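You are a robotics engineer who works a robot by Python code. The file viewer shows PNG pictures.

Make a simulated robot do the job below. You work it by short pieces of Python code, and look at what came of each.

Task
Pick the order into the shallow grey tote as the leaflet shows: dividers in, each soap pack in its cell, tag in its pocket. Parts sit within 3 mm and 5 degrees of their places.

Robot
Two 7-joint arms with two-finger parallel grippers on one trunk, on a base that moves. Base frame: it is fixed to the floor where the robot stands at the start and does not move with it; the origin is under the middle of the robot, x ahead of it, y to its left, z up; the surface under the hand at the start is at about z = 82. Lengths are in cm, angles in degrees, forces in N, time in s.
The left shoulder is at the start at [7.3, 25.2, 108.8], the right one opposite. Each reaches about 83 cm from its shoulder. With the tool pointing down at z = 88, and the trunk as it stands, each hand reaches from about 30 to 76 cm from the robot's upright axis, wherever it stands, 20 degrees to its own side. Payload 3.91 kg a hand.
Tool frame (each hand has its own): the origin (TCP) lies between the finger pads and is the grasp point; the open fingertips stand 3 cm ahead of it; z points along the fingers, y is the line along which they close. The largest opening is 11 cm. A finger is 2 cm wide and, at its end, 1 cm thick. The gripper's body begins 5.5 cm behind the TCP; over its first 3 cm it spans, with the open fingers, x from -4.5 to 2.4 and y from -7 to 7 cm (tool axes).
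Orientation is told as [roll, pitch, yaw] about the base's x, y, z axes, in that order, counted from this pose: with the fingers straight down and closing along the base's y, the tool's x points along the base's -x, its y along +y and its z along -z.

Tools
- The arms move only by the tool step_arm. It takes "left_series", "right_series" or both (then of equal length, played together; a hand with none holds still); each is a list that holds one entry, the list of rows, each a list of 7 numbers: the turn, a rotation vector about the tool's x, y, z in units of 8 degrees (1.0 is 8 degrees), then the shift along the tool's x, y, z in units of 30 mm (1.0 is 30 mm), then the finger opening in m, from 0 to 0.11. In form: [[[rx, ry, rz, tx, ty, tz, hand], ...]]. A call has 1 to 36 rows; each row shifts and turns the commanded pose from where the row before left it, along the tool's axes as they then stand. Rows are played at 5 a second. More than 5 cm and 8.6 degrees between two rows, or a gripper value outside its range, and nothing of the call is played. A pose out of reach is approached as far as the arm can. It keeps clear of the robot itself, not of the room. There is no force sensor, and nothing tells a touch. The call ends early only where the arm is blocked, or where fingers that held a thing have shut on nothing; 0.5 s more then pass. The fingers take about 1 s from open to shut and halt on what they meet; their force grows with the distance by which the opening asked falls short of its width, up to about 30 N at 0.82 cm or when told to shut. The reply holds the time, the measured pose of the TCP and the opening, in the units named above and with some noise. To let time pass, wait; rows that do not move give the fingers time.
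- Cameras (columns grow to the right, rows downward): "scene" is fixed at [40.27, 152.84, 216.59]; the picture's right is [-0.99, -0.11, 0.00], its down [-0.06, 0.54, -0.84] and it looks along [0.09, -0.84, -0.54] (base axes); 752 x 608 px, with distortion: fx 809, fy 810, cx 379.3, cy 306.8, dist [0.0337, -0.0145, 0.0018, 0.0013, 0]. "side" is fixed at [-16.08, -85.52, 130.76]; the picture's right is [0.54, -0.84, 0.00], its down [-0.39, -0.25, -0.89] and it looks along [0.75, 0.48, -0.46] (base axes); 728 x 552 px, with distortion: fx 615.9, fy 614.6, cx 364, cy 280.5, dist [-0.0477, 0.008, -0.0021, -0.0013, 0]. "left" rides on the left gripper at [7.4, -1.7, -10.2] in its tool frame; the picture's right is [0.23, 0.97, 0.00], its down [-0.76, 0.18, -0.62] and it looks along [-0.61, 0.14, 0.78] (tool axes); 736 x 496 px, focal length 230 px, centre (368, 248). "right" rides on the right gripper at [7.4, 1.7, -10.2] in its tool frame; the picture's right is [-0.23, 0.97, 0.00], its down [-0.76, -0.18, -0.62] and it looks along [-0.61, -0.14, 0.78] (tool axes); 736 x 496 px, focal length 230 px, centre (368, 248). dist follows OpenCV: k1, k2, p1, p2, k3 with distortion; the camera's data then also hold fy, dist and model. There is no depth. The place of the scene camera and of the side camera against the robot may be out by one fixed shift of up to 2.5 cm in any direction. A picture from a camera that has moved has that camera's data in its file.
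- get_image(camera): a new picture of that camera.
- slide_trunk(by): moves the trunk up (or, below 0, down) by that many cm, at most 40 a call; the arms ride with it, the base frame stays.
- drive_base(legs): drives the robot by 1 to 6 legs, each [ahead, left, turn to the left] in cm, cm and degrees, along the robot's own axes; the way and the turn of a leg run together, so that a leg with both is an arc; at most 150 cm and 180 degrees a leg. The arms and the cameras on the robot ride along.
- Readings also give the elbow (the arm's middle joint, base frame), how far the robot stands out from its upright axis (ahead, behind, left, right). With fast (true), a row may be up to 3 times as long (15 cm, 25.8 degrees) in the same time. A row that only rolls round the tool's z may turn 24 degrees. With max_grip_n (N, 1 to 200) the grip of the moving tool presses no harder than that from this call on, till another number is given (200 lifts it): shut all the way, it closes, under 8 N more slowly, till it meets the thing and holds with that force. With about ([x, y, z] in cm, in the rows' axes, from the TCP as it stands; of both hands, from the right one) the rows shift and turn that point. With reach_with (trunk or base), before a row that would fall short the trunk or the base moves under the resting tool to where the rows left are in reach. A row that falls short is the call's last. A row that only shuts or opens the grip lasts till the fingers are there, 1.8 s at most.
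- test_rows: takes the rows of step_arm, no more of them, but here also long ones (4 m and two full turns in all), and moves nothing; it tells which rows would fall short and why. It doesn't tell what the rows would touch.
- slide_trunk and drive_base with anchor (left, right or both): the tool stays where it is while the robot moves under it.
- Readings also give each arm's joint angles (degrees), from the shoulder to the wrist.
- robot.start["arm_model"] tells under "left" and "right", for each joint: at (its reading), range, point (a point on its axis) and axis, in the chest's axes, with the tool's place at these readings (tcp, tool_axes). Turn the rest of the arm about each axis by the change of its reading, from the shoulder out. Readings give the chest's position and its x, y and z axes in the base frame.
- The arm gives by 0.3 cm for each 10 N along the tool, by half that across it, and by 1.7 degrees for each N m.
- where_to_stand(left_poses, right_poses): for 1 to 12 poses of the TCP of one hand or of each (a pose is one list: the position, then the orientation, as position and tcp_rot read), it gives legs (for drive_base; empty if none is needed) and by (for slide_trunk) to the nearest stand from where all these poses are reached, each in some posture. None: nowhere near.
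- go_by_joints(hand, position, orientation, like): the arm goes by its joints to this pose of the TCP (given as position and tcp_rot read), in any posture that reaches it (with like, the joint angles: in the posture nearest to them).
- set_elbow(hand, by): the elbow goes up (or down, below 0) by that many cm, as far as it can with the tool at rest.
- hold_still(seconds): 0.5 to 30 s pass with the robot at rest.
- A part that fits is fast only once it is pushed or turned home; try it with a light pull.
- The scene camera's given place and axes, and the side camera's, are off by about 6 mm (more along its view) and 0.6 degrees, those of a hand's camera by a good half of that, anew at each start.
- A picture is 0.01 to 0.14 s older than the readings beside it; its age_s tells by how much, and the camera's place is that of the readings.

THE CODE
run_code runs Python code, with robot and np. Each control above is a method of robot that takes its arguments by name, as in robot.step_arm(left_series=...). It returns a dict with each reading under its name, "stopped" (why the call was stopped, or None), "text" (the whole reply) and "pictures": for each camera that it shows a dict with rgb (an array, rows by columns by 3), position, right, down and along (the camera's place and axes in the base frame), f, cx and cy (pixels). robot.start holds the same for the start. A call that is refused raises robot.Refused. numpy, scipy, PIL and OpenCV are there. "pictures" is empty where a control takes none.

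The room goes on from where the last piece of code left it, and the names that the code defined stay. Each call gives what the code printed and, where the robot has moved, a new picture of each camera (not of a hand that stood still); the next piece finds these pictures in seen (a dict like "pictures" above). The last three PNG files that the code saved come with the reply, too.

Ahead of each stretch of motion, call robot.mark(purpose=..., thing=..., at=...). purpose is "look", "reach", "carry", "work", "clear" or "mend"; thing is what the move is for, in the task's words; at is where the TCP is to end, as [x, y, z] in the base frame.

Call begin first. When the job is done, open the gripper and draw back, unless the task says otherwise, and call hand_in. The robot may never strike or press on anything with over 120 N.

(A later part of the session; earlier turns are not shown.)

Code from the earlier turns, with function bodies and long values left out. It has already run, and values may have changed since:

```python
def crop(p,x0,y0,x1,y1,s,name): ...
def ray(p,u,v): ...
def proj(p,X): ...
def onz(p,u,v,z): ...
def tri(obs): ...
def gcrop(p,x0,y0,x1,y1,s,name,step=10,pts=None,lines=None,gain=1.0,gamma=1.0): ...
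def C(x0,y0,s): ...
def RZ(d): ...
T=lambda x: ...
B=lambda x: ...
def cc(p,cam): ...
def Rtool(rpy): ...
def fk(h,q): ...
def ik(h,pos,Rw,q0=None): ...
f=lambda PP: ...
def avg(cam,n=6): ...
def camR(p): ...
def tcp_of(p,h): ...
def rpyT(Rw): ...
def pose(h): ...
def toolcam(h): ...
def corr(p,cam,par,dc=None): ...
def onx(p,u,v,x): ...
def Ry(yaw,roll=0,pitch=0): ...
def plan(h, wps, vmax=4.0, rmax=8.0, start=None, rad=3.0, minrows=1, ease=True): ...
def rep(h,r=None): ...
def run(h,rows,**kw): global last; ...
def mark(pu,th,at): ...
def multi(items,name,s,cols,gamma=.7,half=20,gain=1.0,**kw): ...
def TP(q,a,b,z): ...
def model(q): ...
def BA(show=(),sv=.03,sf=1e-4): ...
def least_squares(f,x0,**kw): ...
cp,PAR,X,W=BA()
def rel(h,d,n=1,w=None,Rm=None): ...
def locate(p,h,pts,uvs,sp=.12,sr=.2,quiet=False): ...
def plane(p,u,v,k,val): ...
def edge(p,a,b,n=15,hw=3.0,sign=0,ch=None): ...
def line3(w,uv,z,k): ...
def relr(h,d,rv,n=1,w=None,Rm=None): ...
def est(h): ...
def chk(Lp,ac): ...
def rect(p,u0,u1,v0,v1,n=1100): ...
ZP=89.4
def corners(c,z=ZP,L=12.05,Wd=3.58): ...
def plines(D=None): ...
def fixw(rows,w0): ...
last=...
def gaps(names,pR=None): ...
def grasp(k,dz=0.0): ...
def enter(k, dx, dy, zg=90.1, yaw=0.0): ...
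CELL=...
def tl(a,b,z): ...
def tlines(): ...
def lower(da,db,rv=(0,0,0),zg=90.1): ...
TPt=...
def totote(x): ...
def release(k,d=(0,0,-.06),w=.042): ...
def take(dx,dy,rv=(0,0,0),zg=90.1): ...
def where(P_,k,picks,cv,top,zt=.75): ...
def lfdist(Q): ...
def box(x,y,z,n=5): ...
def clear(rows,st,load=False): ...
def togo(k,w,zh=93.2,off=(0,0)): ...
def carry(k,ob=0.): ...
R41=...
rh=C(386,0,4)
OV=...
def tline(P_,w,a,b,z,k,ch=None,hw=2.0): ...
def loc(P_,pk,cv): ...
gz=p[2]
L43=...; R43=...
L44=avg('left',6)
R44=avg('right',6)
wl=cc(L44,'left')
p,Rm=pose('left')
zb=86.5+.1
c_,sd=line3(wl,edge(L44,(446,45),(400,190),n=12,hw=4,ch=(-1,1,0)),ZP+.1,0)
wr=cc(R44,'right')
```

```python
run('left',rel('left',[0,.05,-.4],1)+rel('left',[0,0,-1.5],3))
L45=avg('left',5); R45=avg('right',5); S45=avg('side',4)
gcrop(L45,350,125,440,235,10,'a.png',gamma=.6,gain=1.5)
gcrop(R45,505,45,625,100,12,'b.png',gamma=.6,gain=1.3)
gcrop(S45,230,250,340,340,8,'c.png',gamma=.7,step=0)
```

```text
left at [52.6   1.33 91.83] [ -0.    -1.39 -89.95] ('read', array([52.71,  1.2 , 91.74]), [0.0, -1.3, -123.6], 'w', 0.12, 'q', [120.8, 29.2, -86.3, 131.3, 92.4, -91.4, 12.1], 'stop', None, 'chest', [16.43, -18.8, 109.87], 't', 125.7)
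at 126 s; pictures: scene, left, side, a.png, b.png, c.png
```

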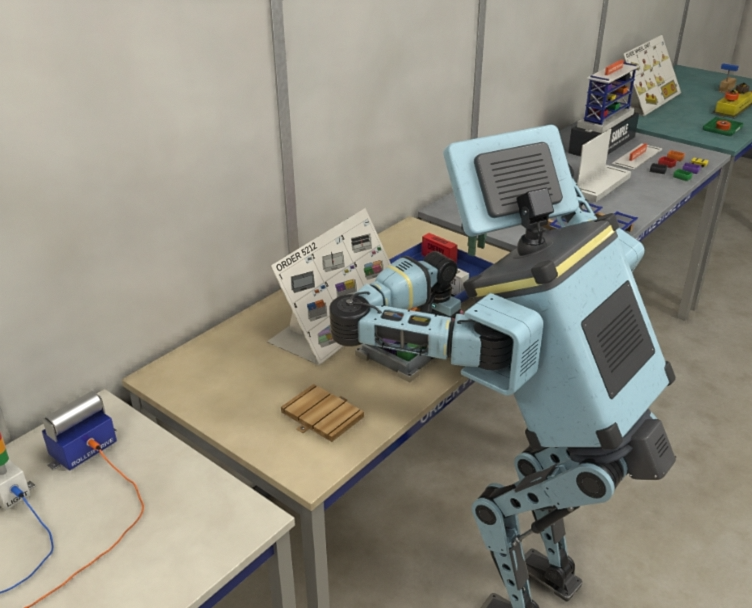

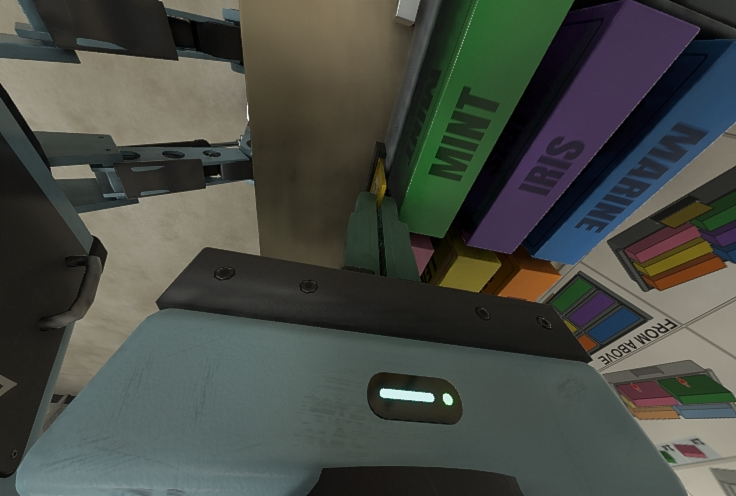

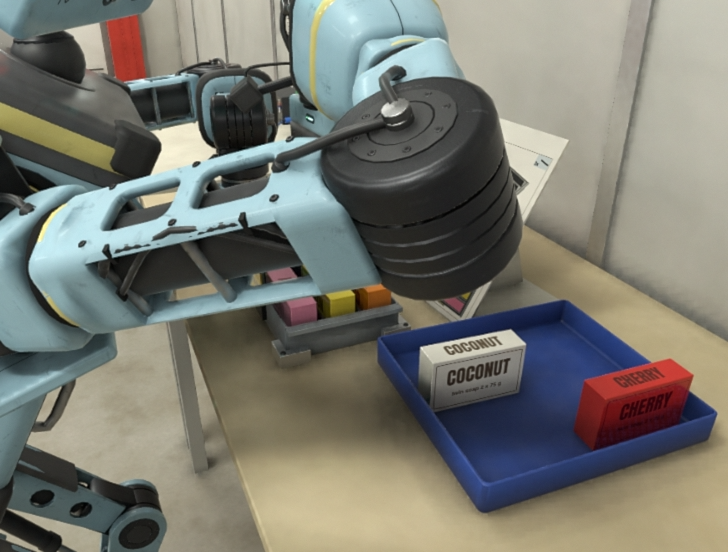

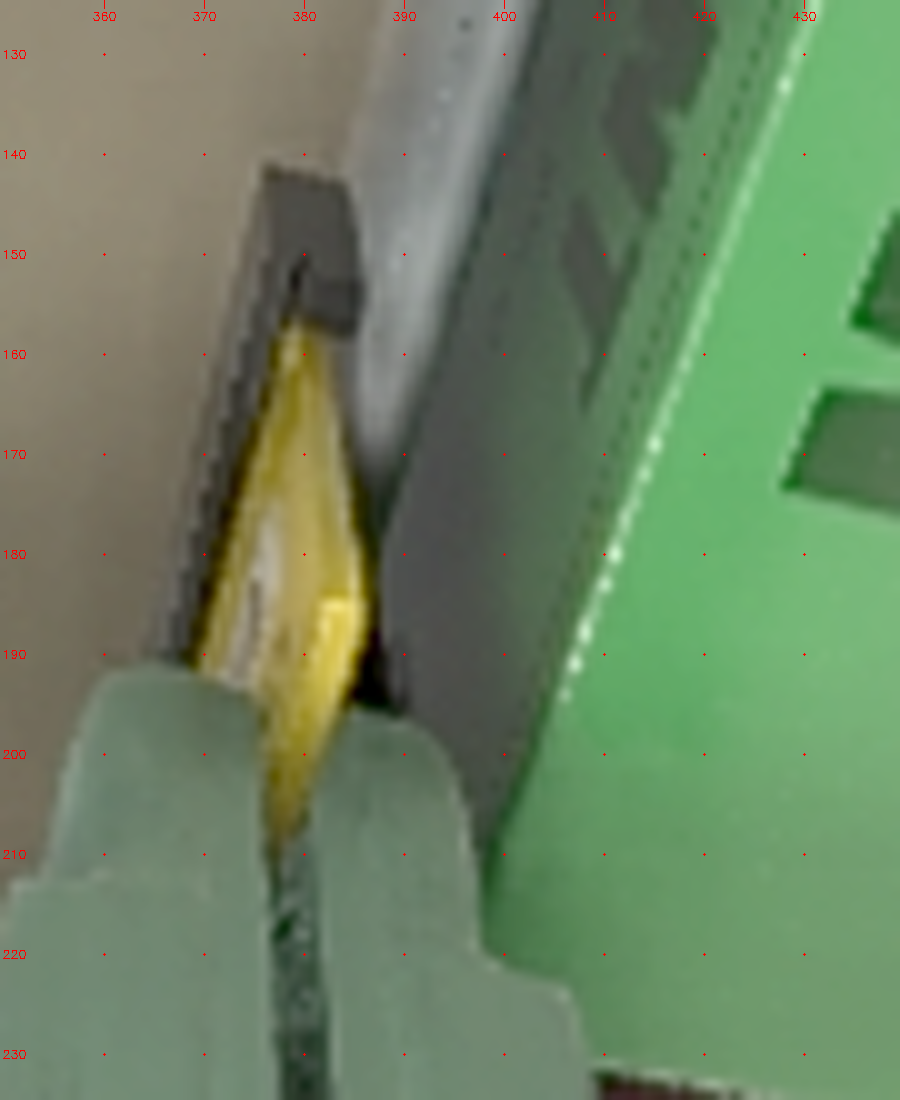

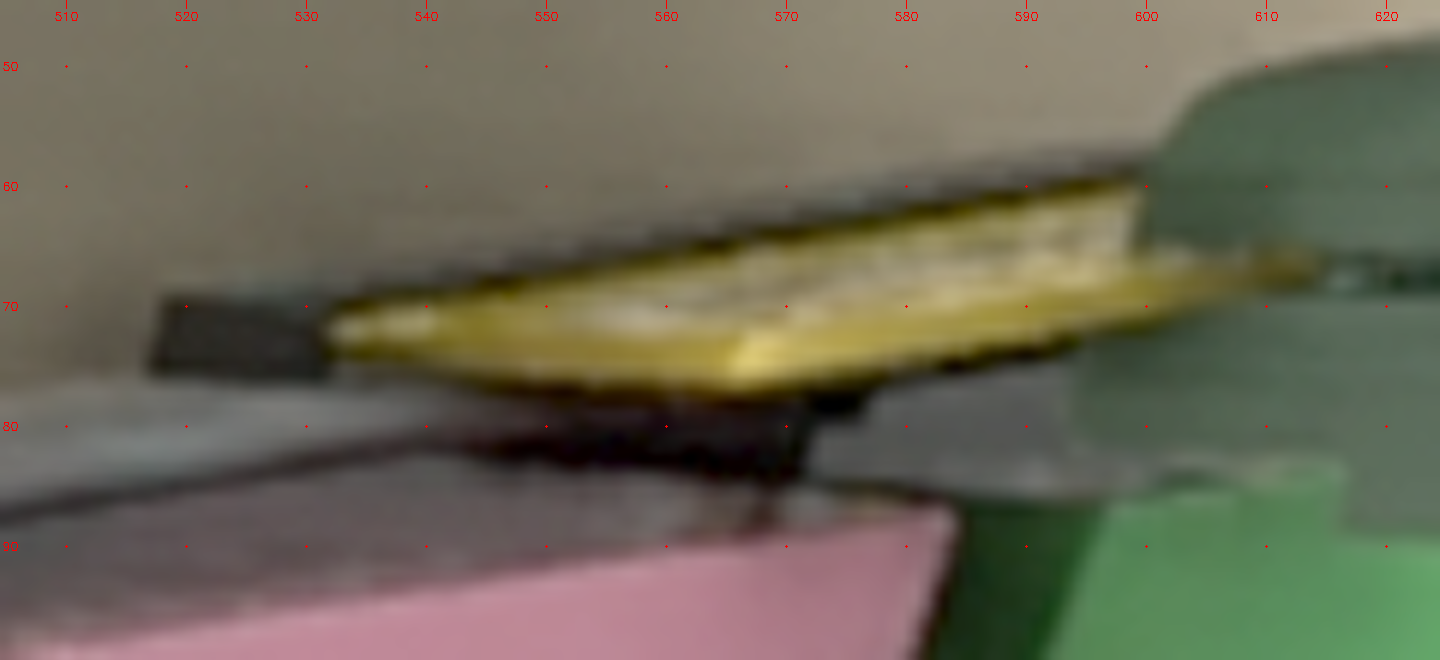

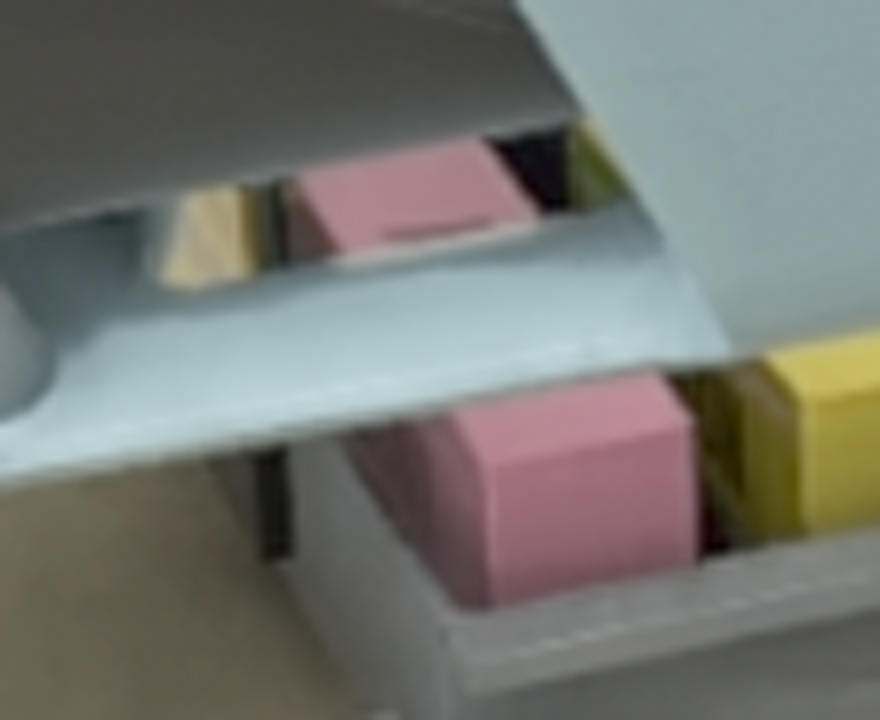

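```python
mark('work','tag',[52.66,1.26,90.5])
run('left',rel('left',[0.02,0,-.95],2)+rel('left',[0,0,-.5],2))
L46=avg('left',5); R46=avg('right',5)
gcrop(L46,350,125,440,235,10,'a.png',gamma=.6,gain=1.5)
gcrop(R46,505,45,625,100,12,'b.png',gamma=.6,gain=1.3)
```

```text
left at [52.71  1.43 90.76] [  0.06  -1.27 -89.94] ('read', array([52.91,  1.2 , 90.71]), [0.0, -1.3, -123.7], 'w', 0.12, 'q', [119.7, 29.3, -87.4, 131.4, 90.6, -91.0, 12.0], 'stop', None, 'chest', [16.38, -18.78, 109.88], 't', 126.7)
at 127 s; pictures: scene, left, side, a.png, b.png
```

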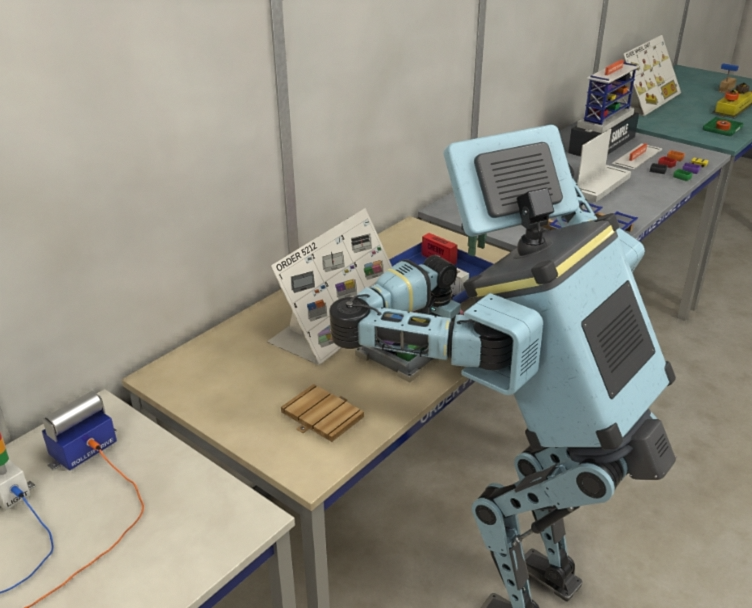

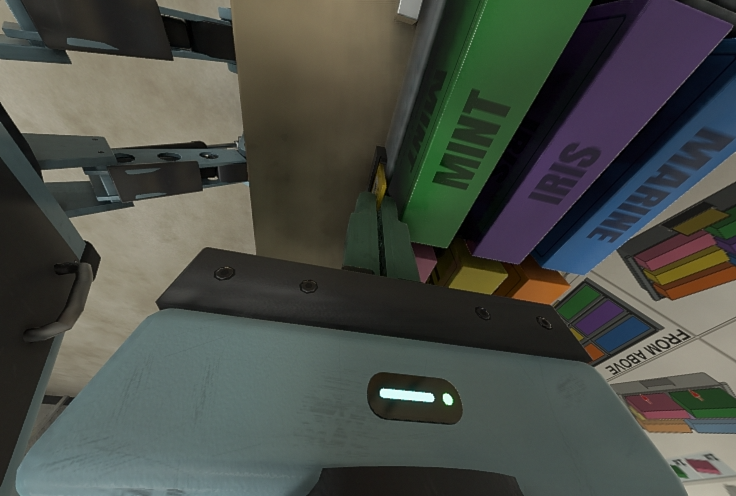

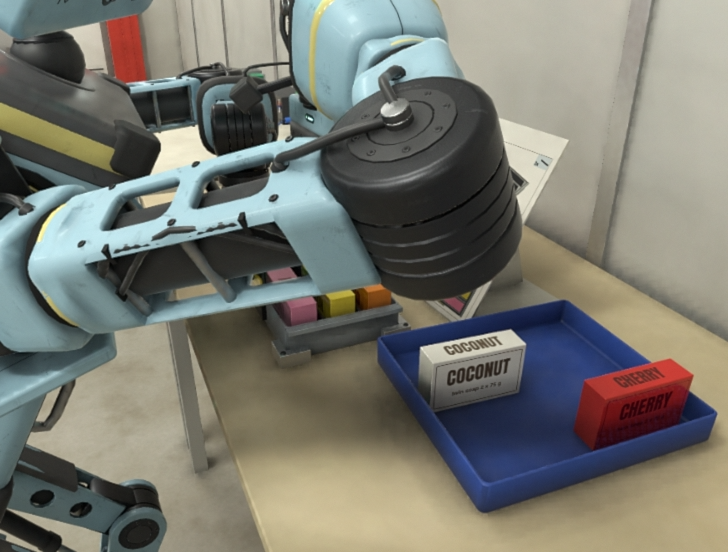

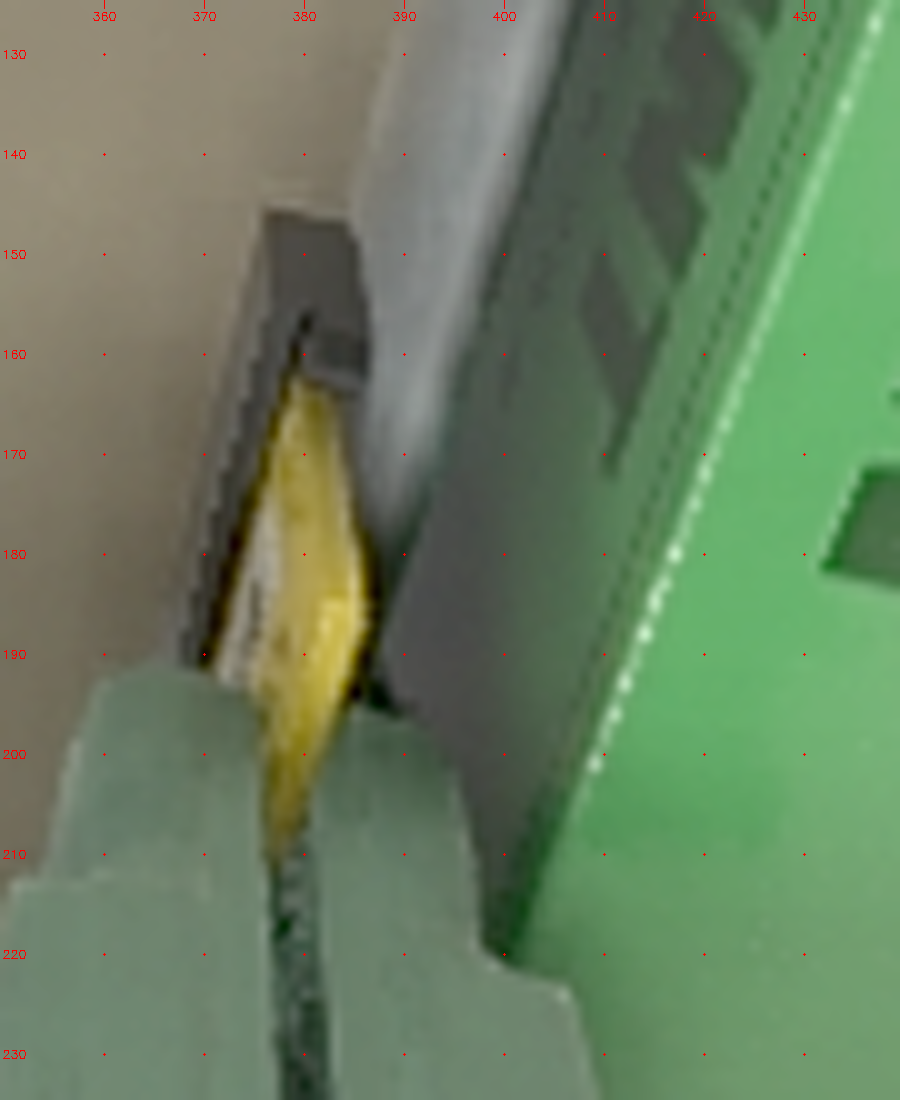

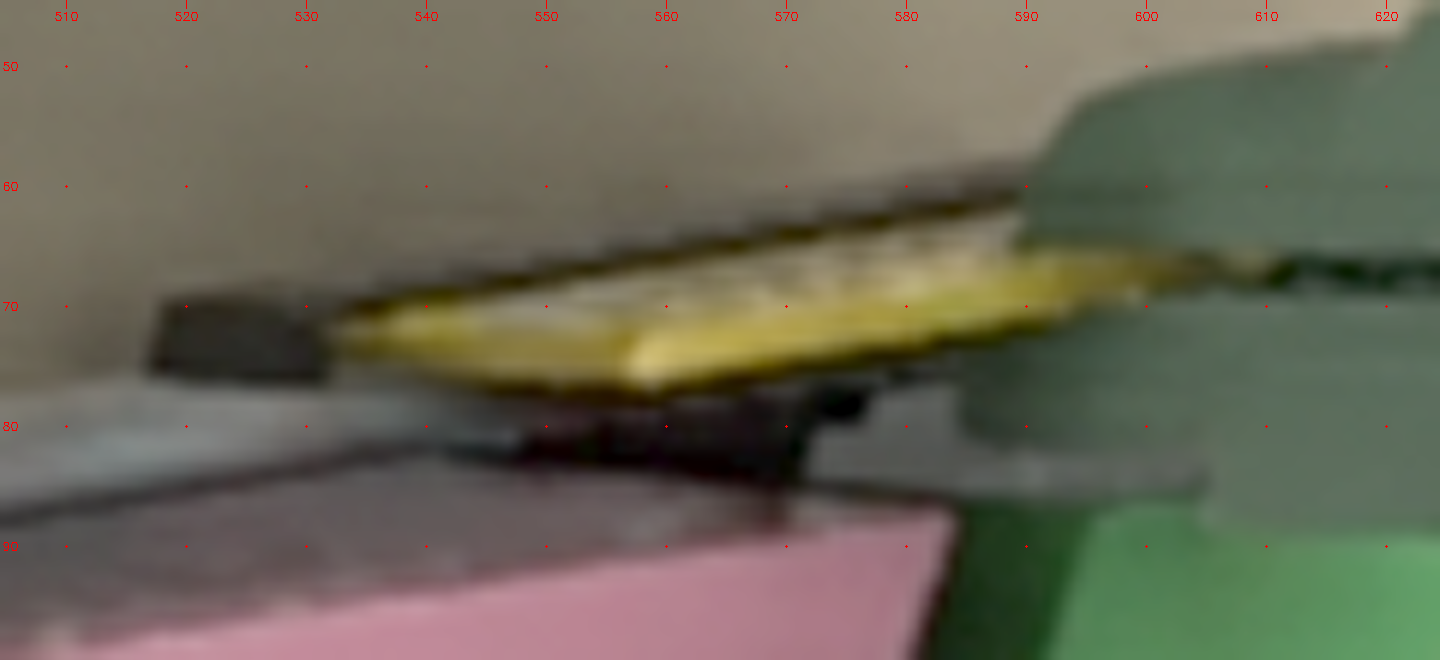

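```python
p,Rm=est('left'); tg=[53,17,105]
mark('clear','tag',tg)
run('left',rel('left',[0,0,.36],1)+[[0,0,0,0,0,0,.0062]])
p,Rm=est('left')
rows=rel('left',[-.08,0,.6],1,None,Rm)+rel('left',[-.05,0,1.8],2,None,Rm)+fixw(plan('left',[([p[0]-.15,p[1],96],Rm,None),(tg,Ry(-80),.04)],rad=2.2,start=(p+[-.13,0,2.4],Rm)),.0062)
t=robot.test_rows(left_series=[rows]); print(t['text'])
if 'every row' in t['text'] and last['left_width']>.45:
    run('left',rows)
    L47=avg('left',8); R47=avg('right',8); C47=avg('scene',6)
    gcrop(L47,300,120,600,320,4,'a.png',step=0,gamma=.7)
    gcrop(cc(R47,'right'),386,0,736,250,4,'b.png',step=0,gamma=.7)
    gcrop(C47,250,190,520,450,4,'c.png',step=0)
```

```text
left at [52.73  1.47 90.67] [  0.02  -1.11 -89.98] ('read', array([52.67,  1.35, 90.58]), [0.0, -1.1, -123.6], 'w', 0.64, 'q', [119.7, 29.3, -87.4, 131.5, 90.6, -91.1, 12.2], 'stop', None, 'chest', [16.41, -18.79, 109.87], 't', 127.4)
every row is in reach
left at [ 53.21  17.12 104.94] [ -0.31   0.01 -79.65] ('read', array([ 53.29,  17.04, 104.94]), [-0.4, 0.1, -113.4], 'w', 4.01, 'q', [132.7, 57.5, -71.6, 132.2, 115.3, -106.2, -0.4], 'stop', None, 'chest', [16.37, -18.81, 110.04], 't', 129.9)
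at 130 s; pictures: scene, left, side, a.png, b.png, c.png
```

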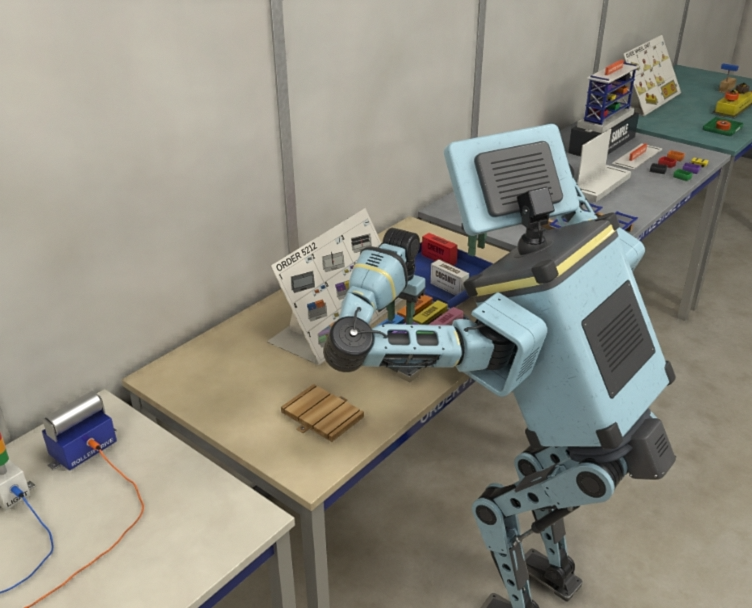

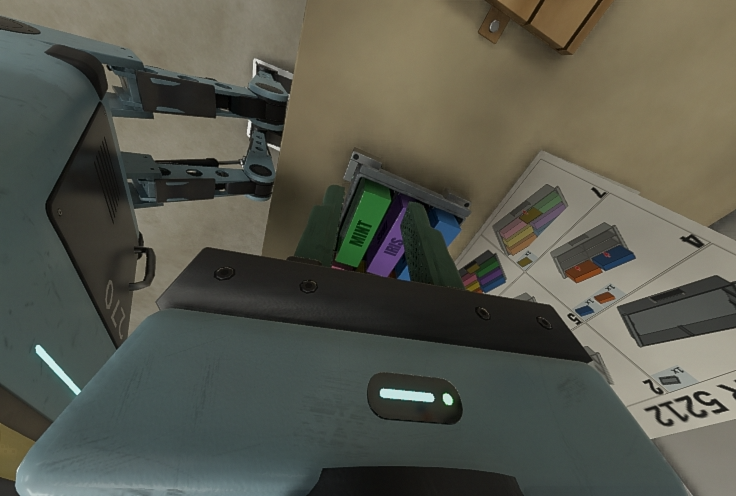

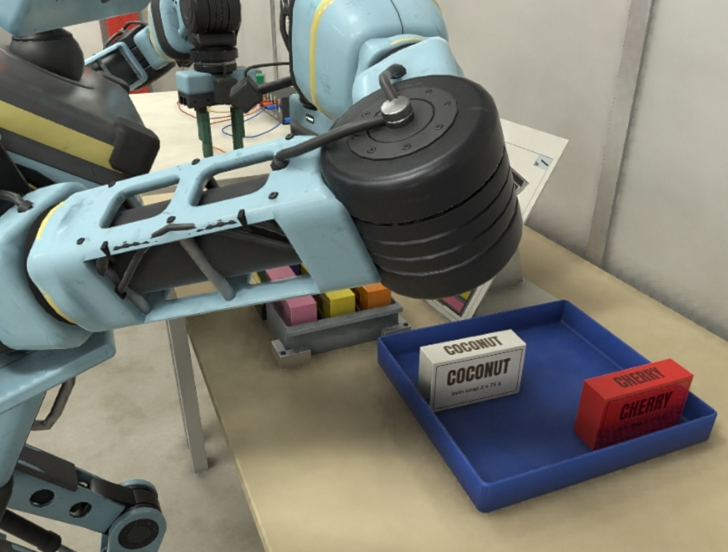

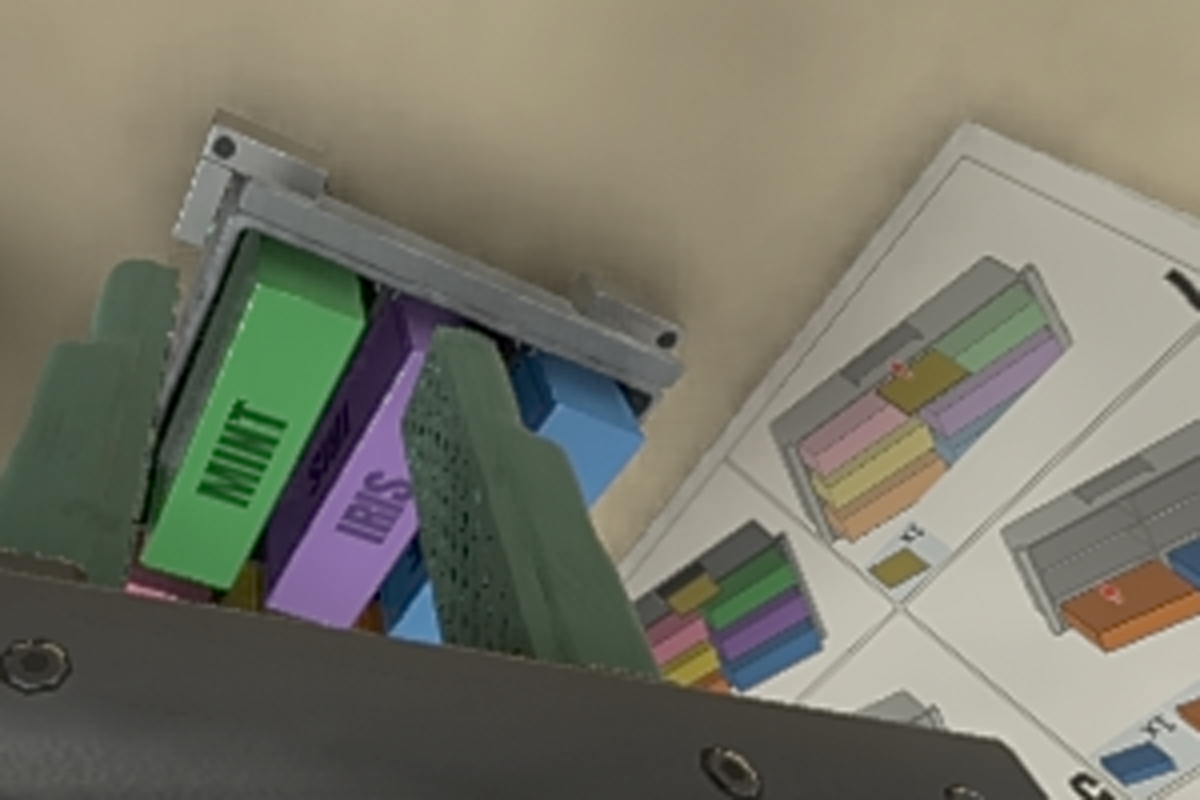

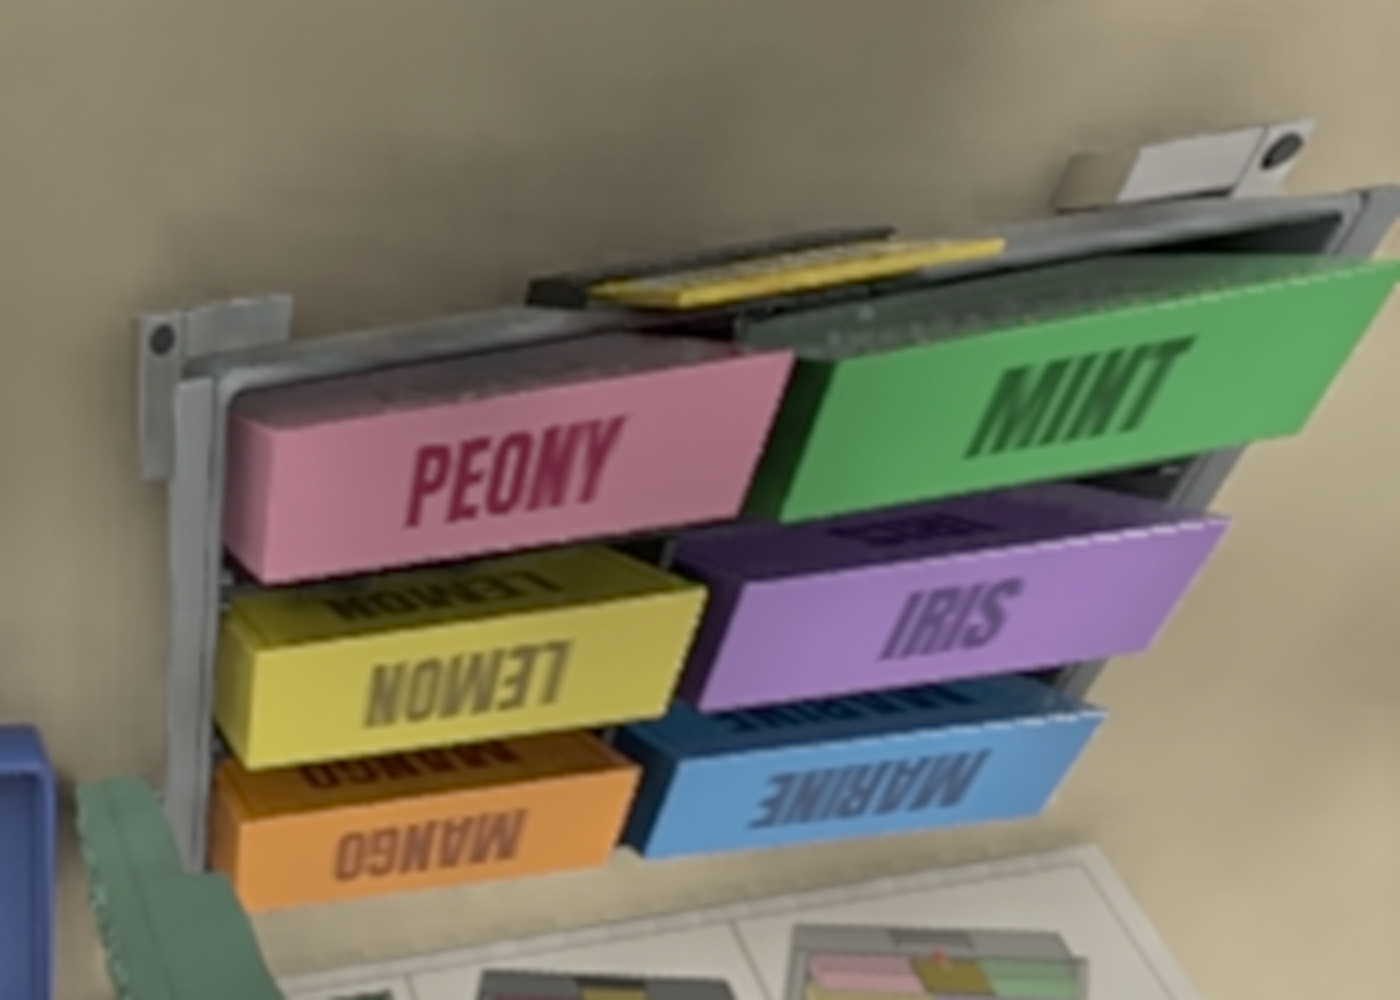

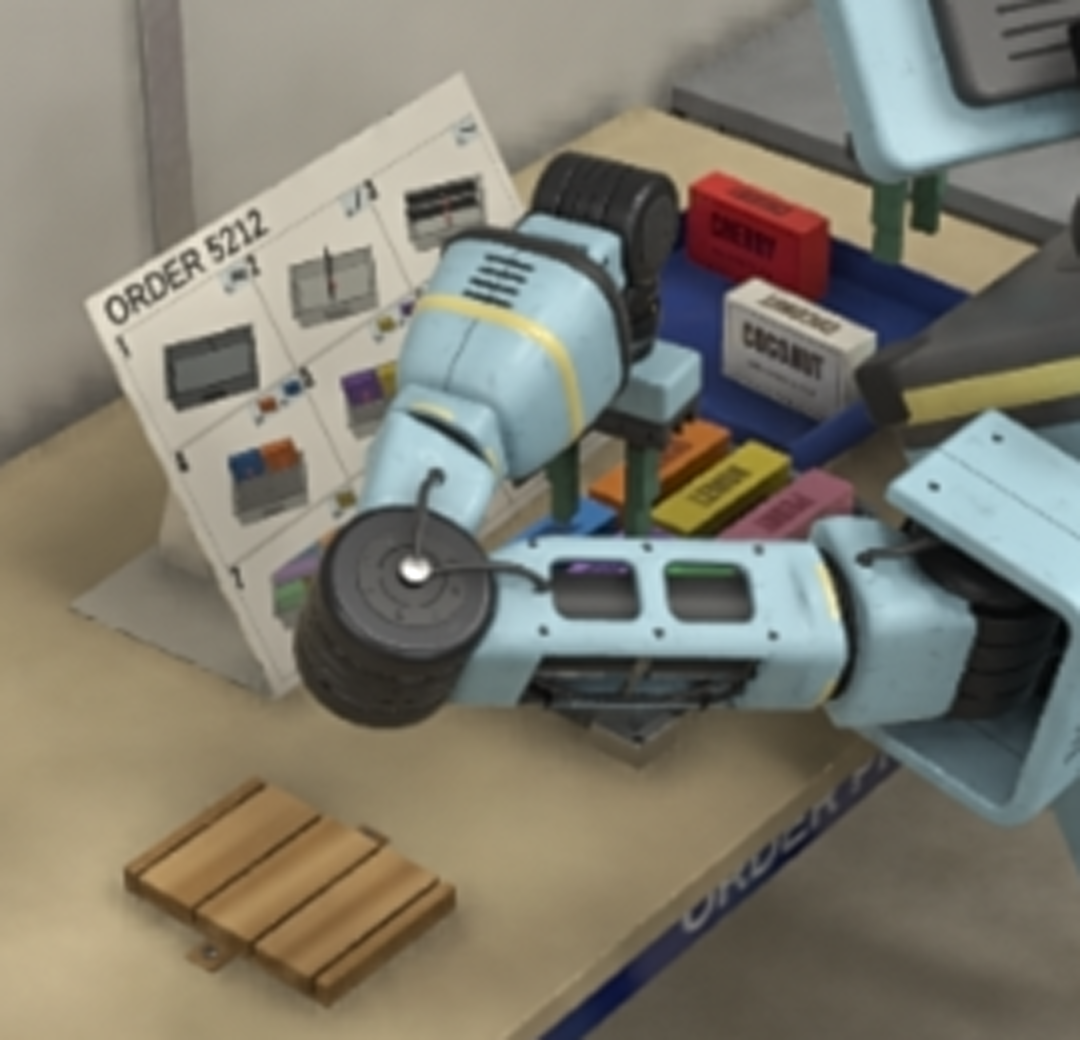

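```python
pk={'rNR':(222,378),'rNL':(1349,205),'N-':(738,322),'N+':(768,316)}
w,_,_=locate(R47,'right',[tl(*TPt[n]) for n in pk],[rh(*uv) for uv in pk.values()],sp=.15,sr=.1)
w41,_,_=locate(R41,'right',[tl(*TPt[n]) for n in pk],[rh(*uv) for uv in pk.values()],sp=.15,sr=.1,quiet=True)
def ends(P_,w,a,b,k,ch=None,z=ZP):
    uv=edge(P_,rh(*a),rh(*b),ch=ch,hw=2.5); Q=np.array([totote(T(onz(w,*x,z))) for x in uv]); c=np.polyfit(Q[:,1-k],Q[:,k],1); return c
for P_,ww,a,b in [(R41,w41,(810,506),(1230,446)),(R47,w,(810,515),(1230,448))]:
    c=ends(P_,ww,a,b,0,(-1,2,-1)); print('green far edge at 0.6, 6.7, 12.8:',np.polyval(c,[.6,6.7,12.8]),np.degrees(c[0]))
OV['green']=[(836,359),None,(1295,438),(779,520)]
for k,v in OV.items():
    q=[None if uv is None else totote(T(onz(w,*rh(*uv),ZP)))[:2] for uv in v]; cen=(q[0]+q[2])/2 if any(x is None for x in q) else np.mean(q,0)
    print(k,'off',cen-np.array([CELL[k][0]*5.35/5.32,np.sign(CELL[k][1])*6.72]))
print('tag top',totote(T(onz(w,*rh(675,298),89.08))),totote(T(onz(w,*rh(1004,244),89.08))))
li=C(300,120,4); pk2={'rNL':(238,221),'rFL':(655,394)}
wl,_,_=locate(L47,'left',[tl(*TPt[n]) for n in pk2]+[X['sNL'],X['sFL']],[li(*uv) for uv in pk2.values()]+[li(224,146),li(667,340)])
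print('green, left camera',np.array([totote(T(onz(wl,*li(*uv),ZP))) for uv in [(255,283),(366,325),(228,590),(139,563)]]))
print('purple, left camera',np.array([totote(T(onz(wl,*li(*uv),ZP))) for uv in [(411,348),(265,606),(350,629)]]))
nom=[]
for k,(a,b) in CELL.items():
    q=[tl(a*5.35/5.32+sa*1.8,np.sign(b)*6.72+sb*6.1,ZP) for sa,sb in ((-1,-1),(-1,1),(1,1),(1,-1))]; nom+=[(q[i],q[(i+1)%4]) for i in range(4)]
gcrop(w,386,0,736,250,4,'a.png',step=0,gamma=.7,lines=nom)
```

```text
located [ 56.92 -22.04 106.98] [0.41 0.1  5.2 ] res [0.1, 1.9, 0.3, 0.0, -0.1, -0.7, -0.6, -0.3]
green far edge at 0.6, 6.7, 12.8: [-3.43 -3.51 -3.59] -0.7788055256826532
green far edge at 0.6, 6.7, 12.8: [-3.19 -3.38 -3.57] -1.7755865423564723
pink off [-0.04  0.08]
green off [ 0.17 -0.06]
yellow off [0.1  0.05]
purple off [ 0.08 -0.25]
orange off [0.05 0.04]
blue off [-0.04 -0.13]
tag top [-8.6  -3.57 89.08] [-8.62  3.57 89.08]
located [ 53.21  17.04 104.93] [ -0.21  -0.12 -79.84] res [-0.2, -0.9, -0.1, -0.2, 0.3, 0.5, 0.0, 0.6]
green, left camera [[-7.06 12.73 89.4 ]
 [-3.37 12.82 89.4 ]
 [-3.14  0.64 89.4 ]
 [-6.73  0.59 89.4 ]]
purple, left camera [[-1.71 12.68 89.4 ]
 [-1.49  0.42 89.4 ]
 [ 2.13  0.61 89.4 ]]
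at 130 s; pictures: a.png
```

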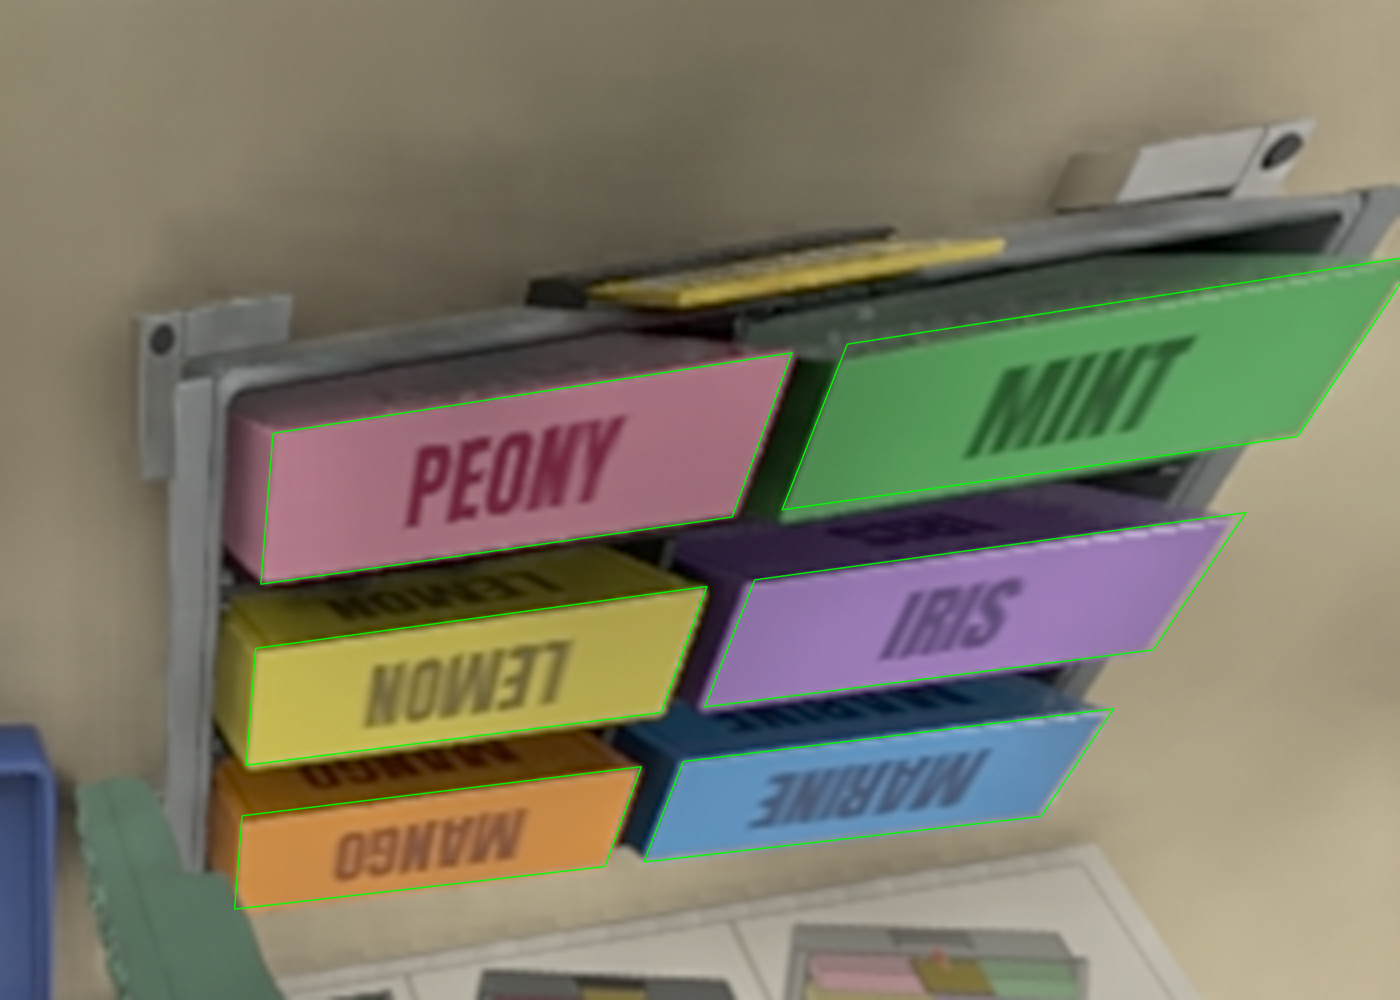

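Request:
hand_in()

```text
Handed in.
```

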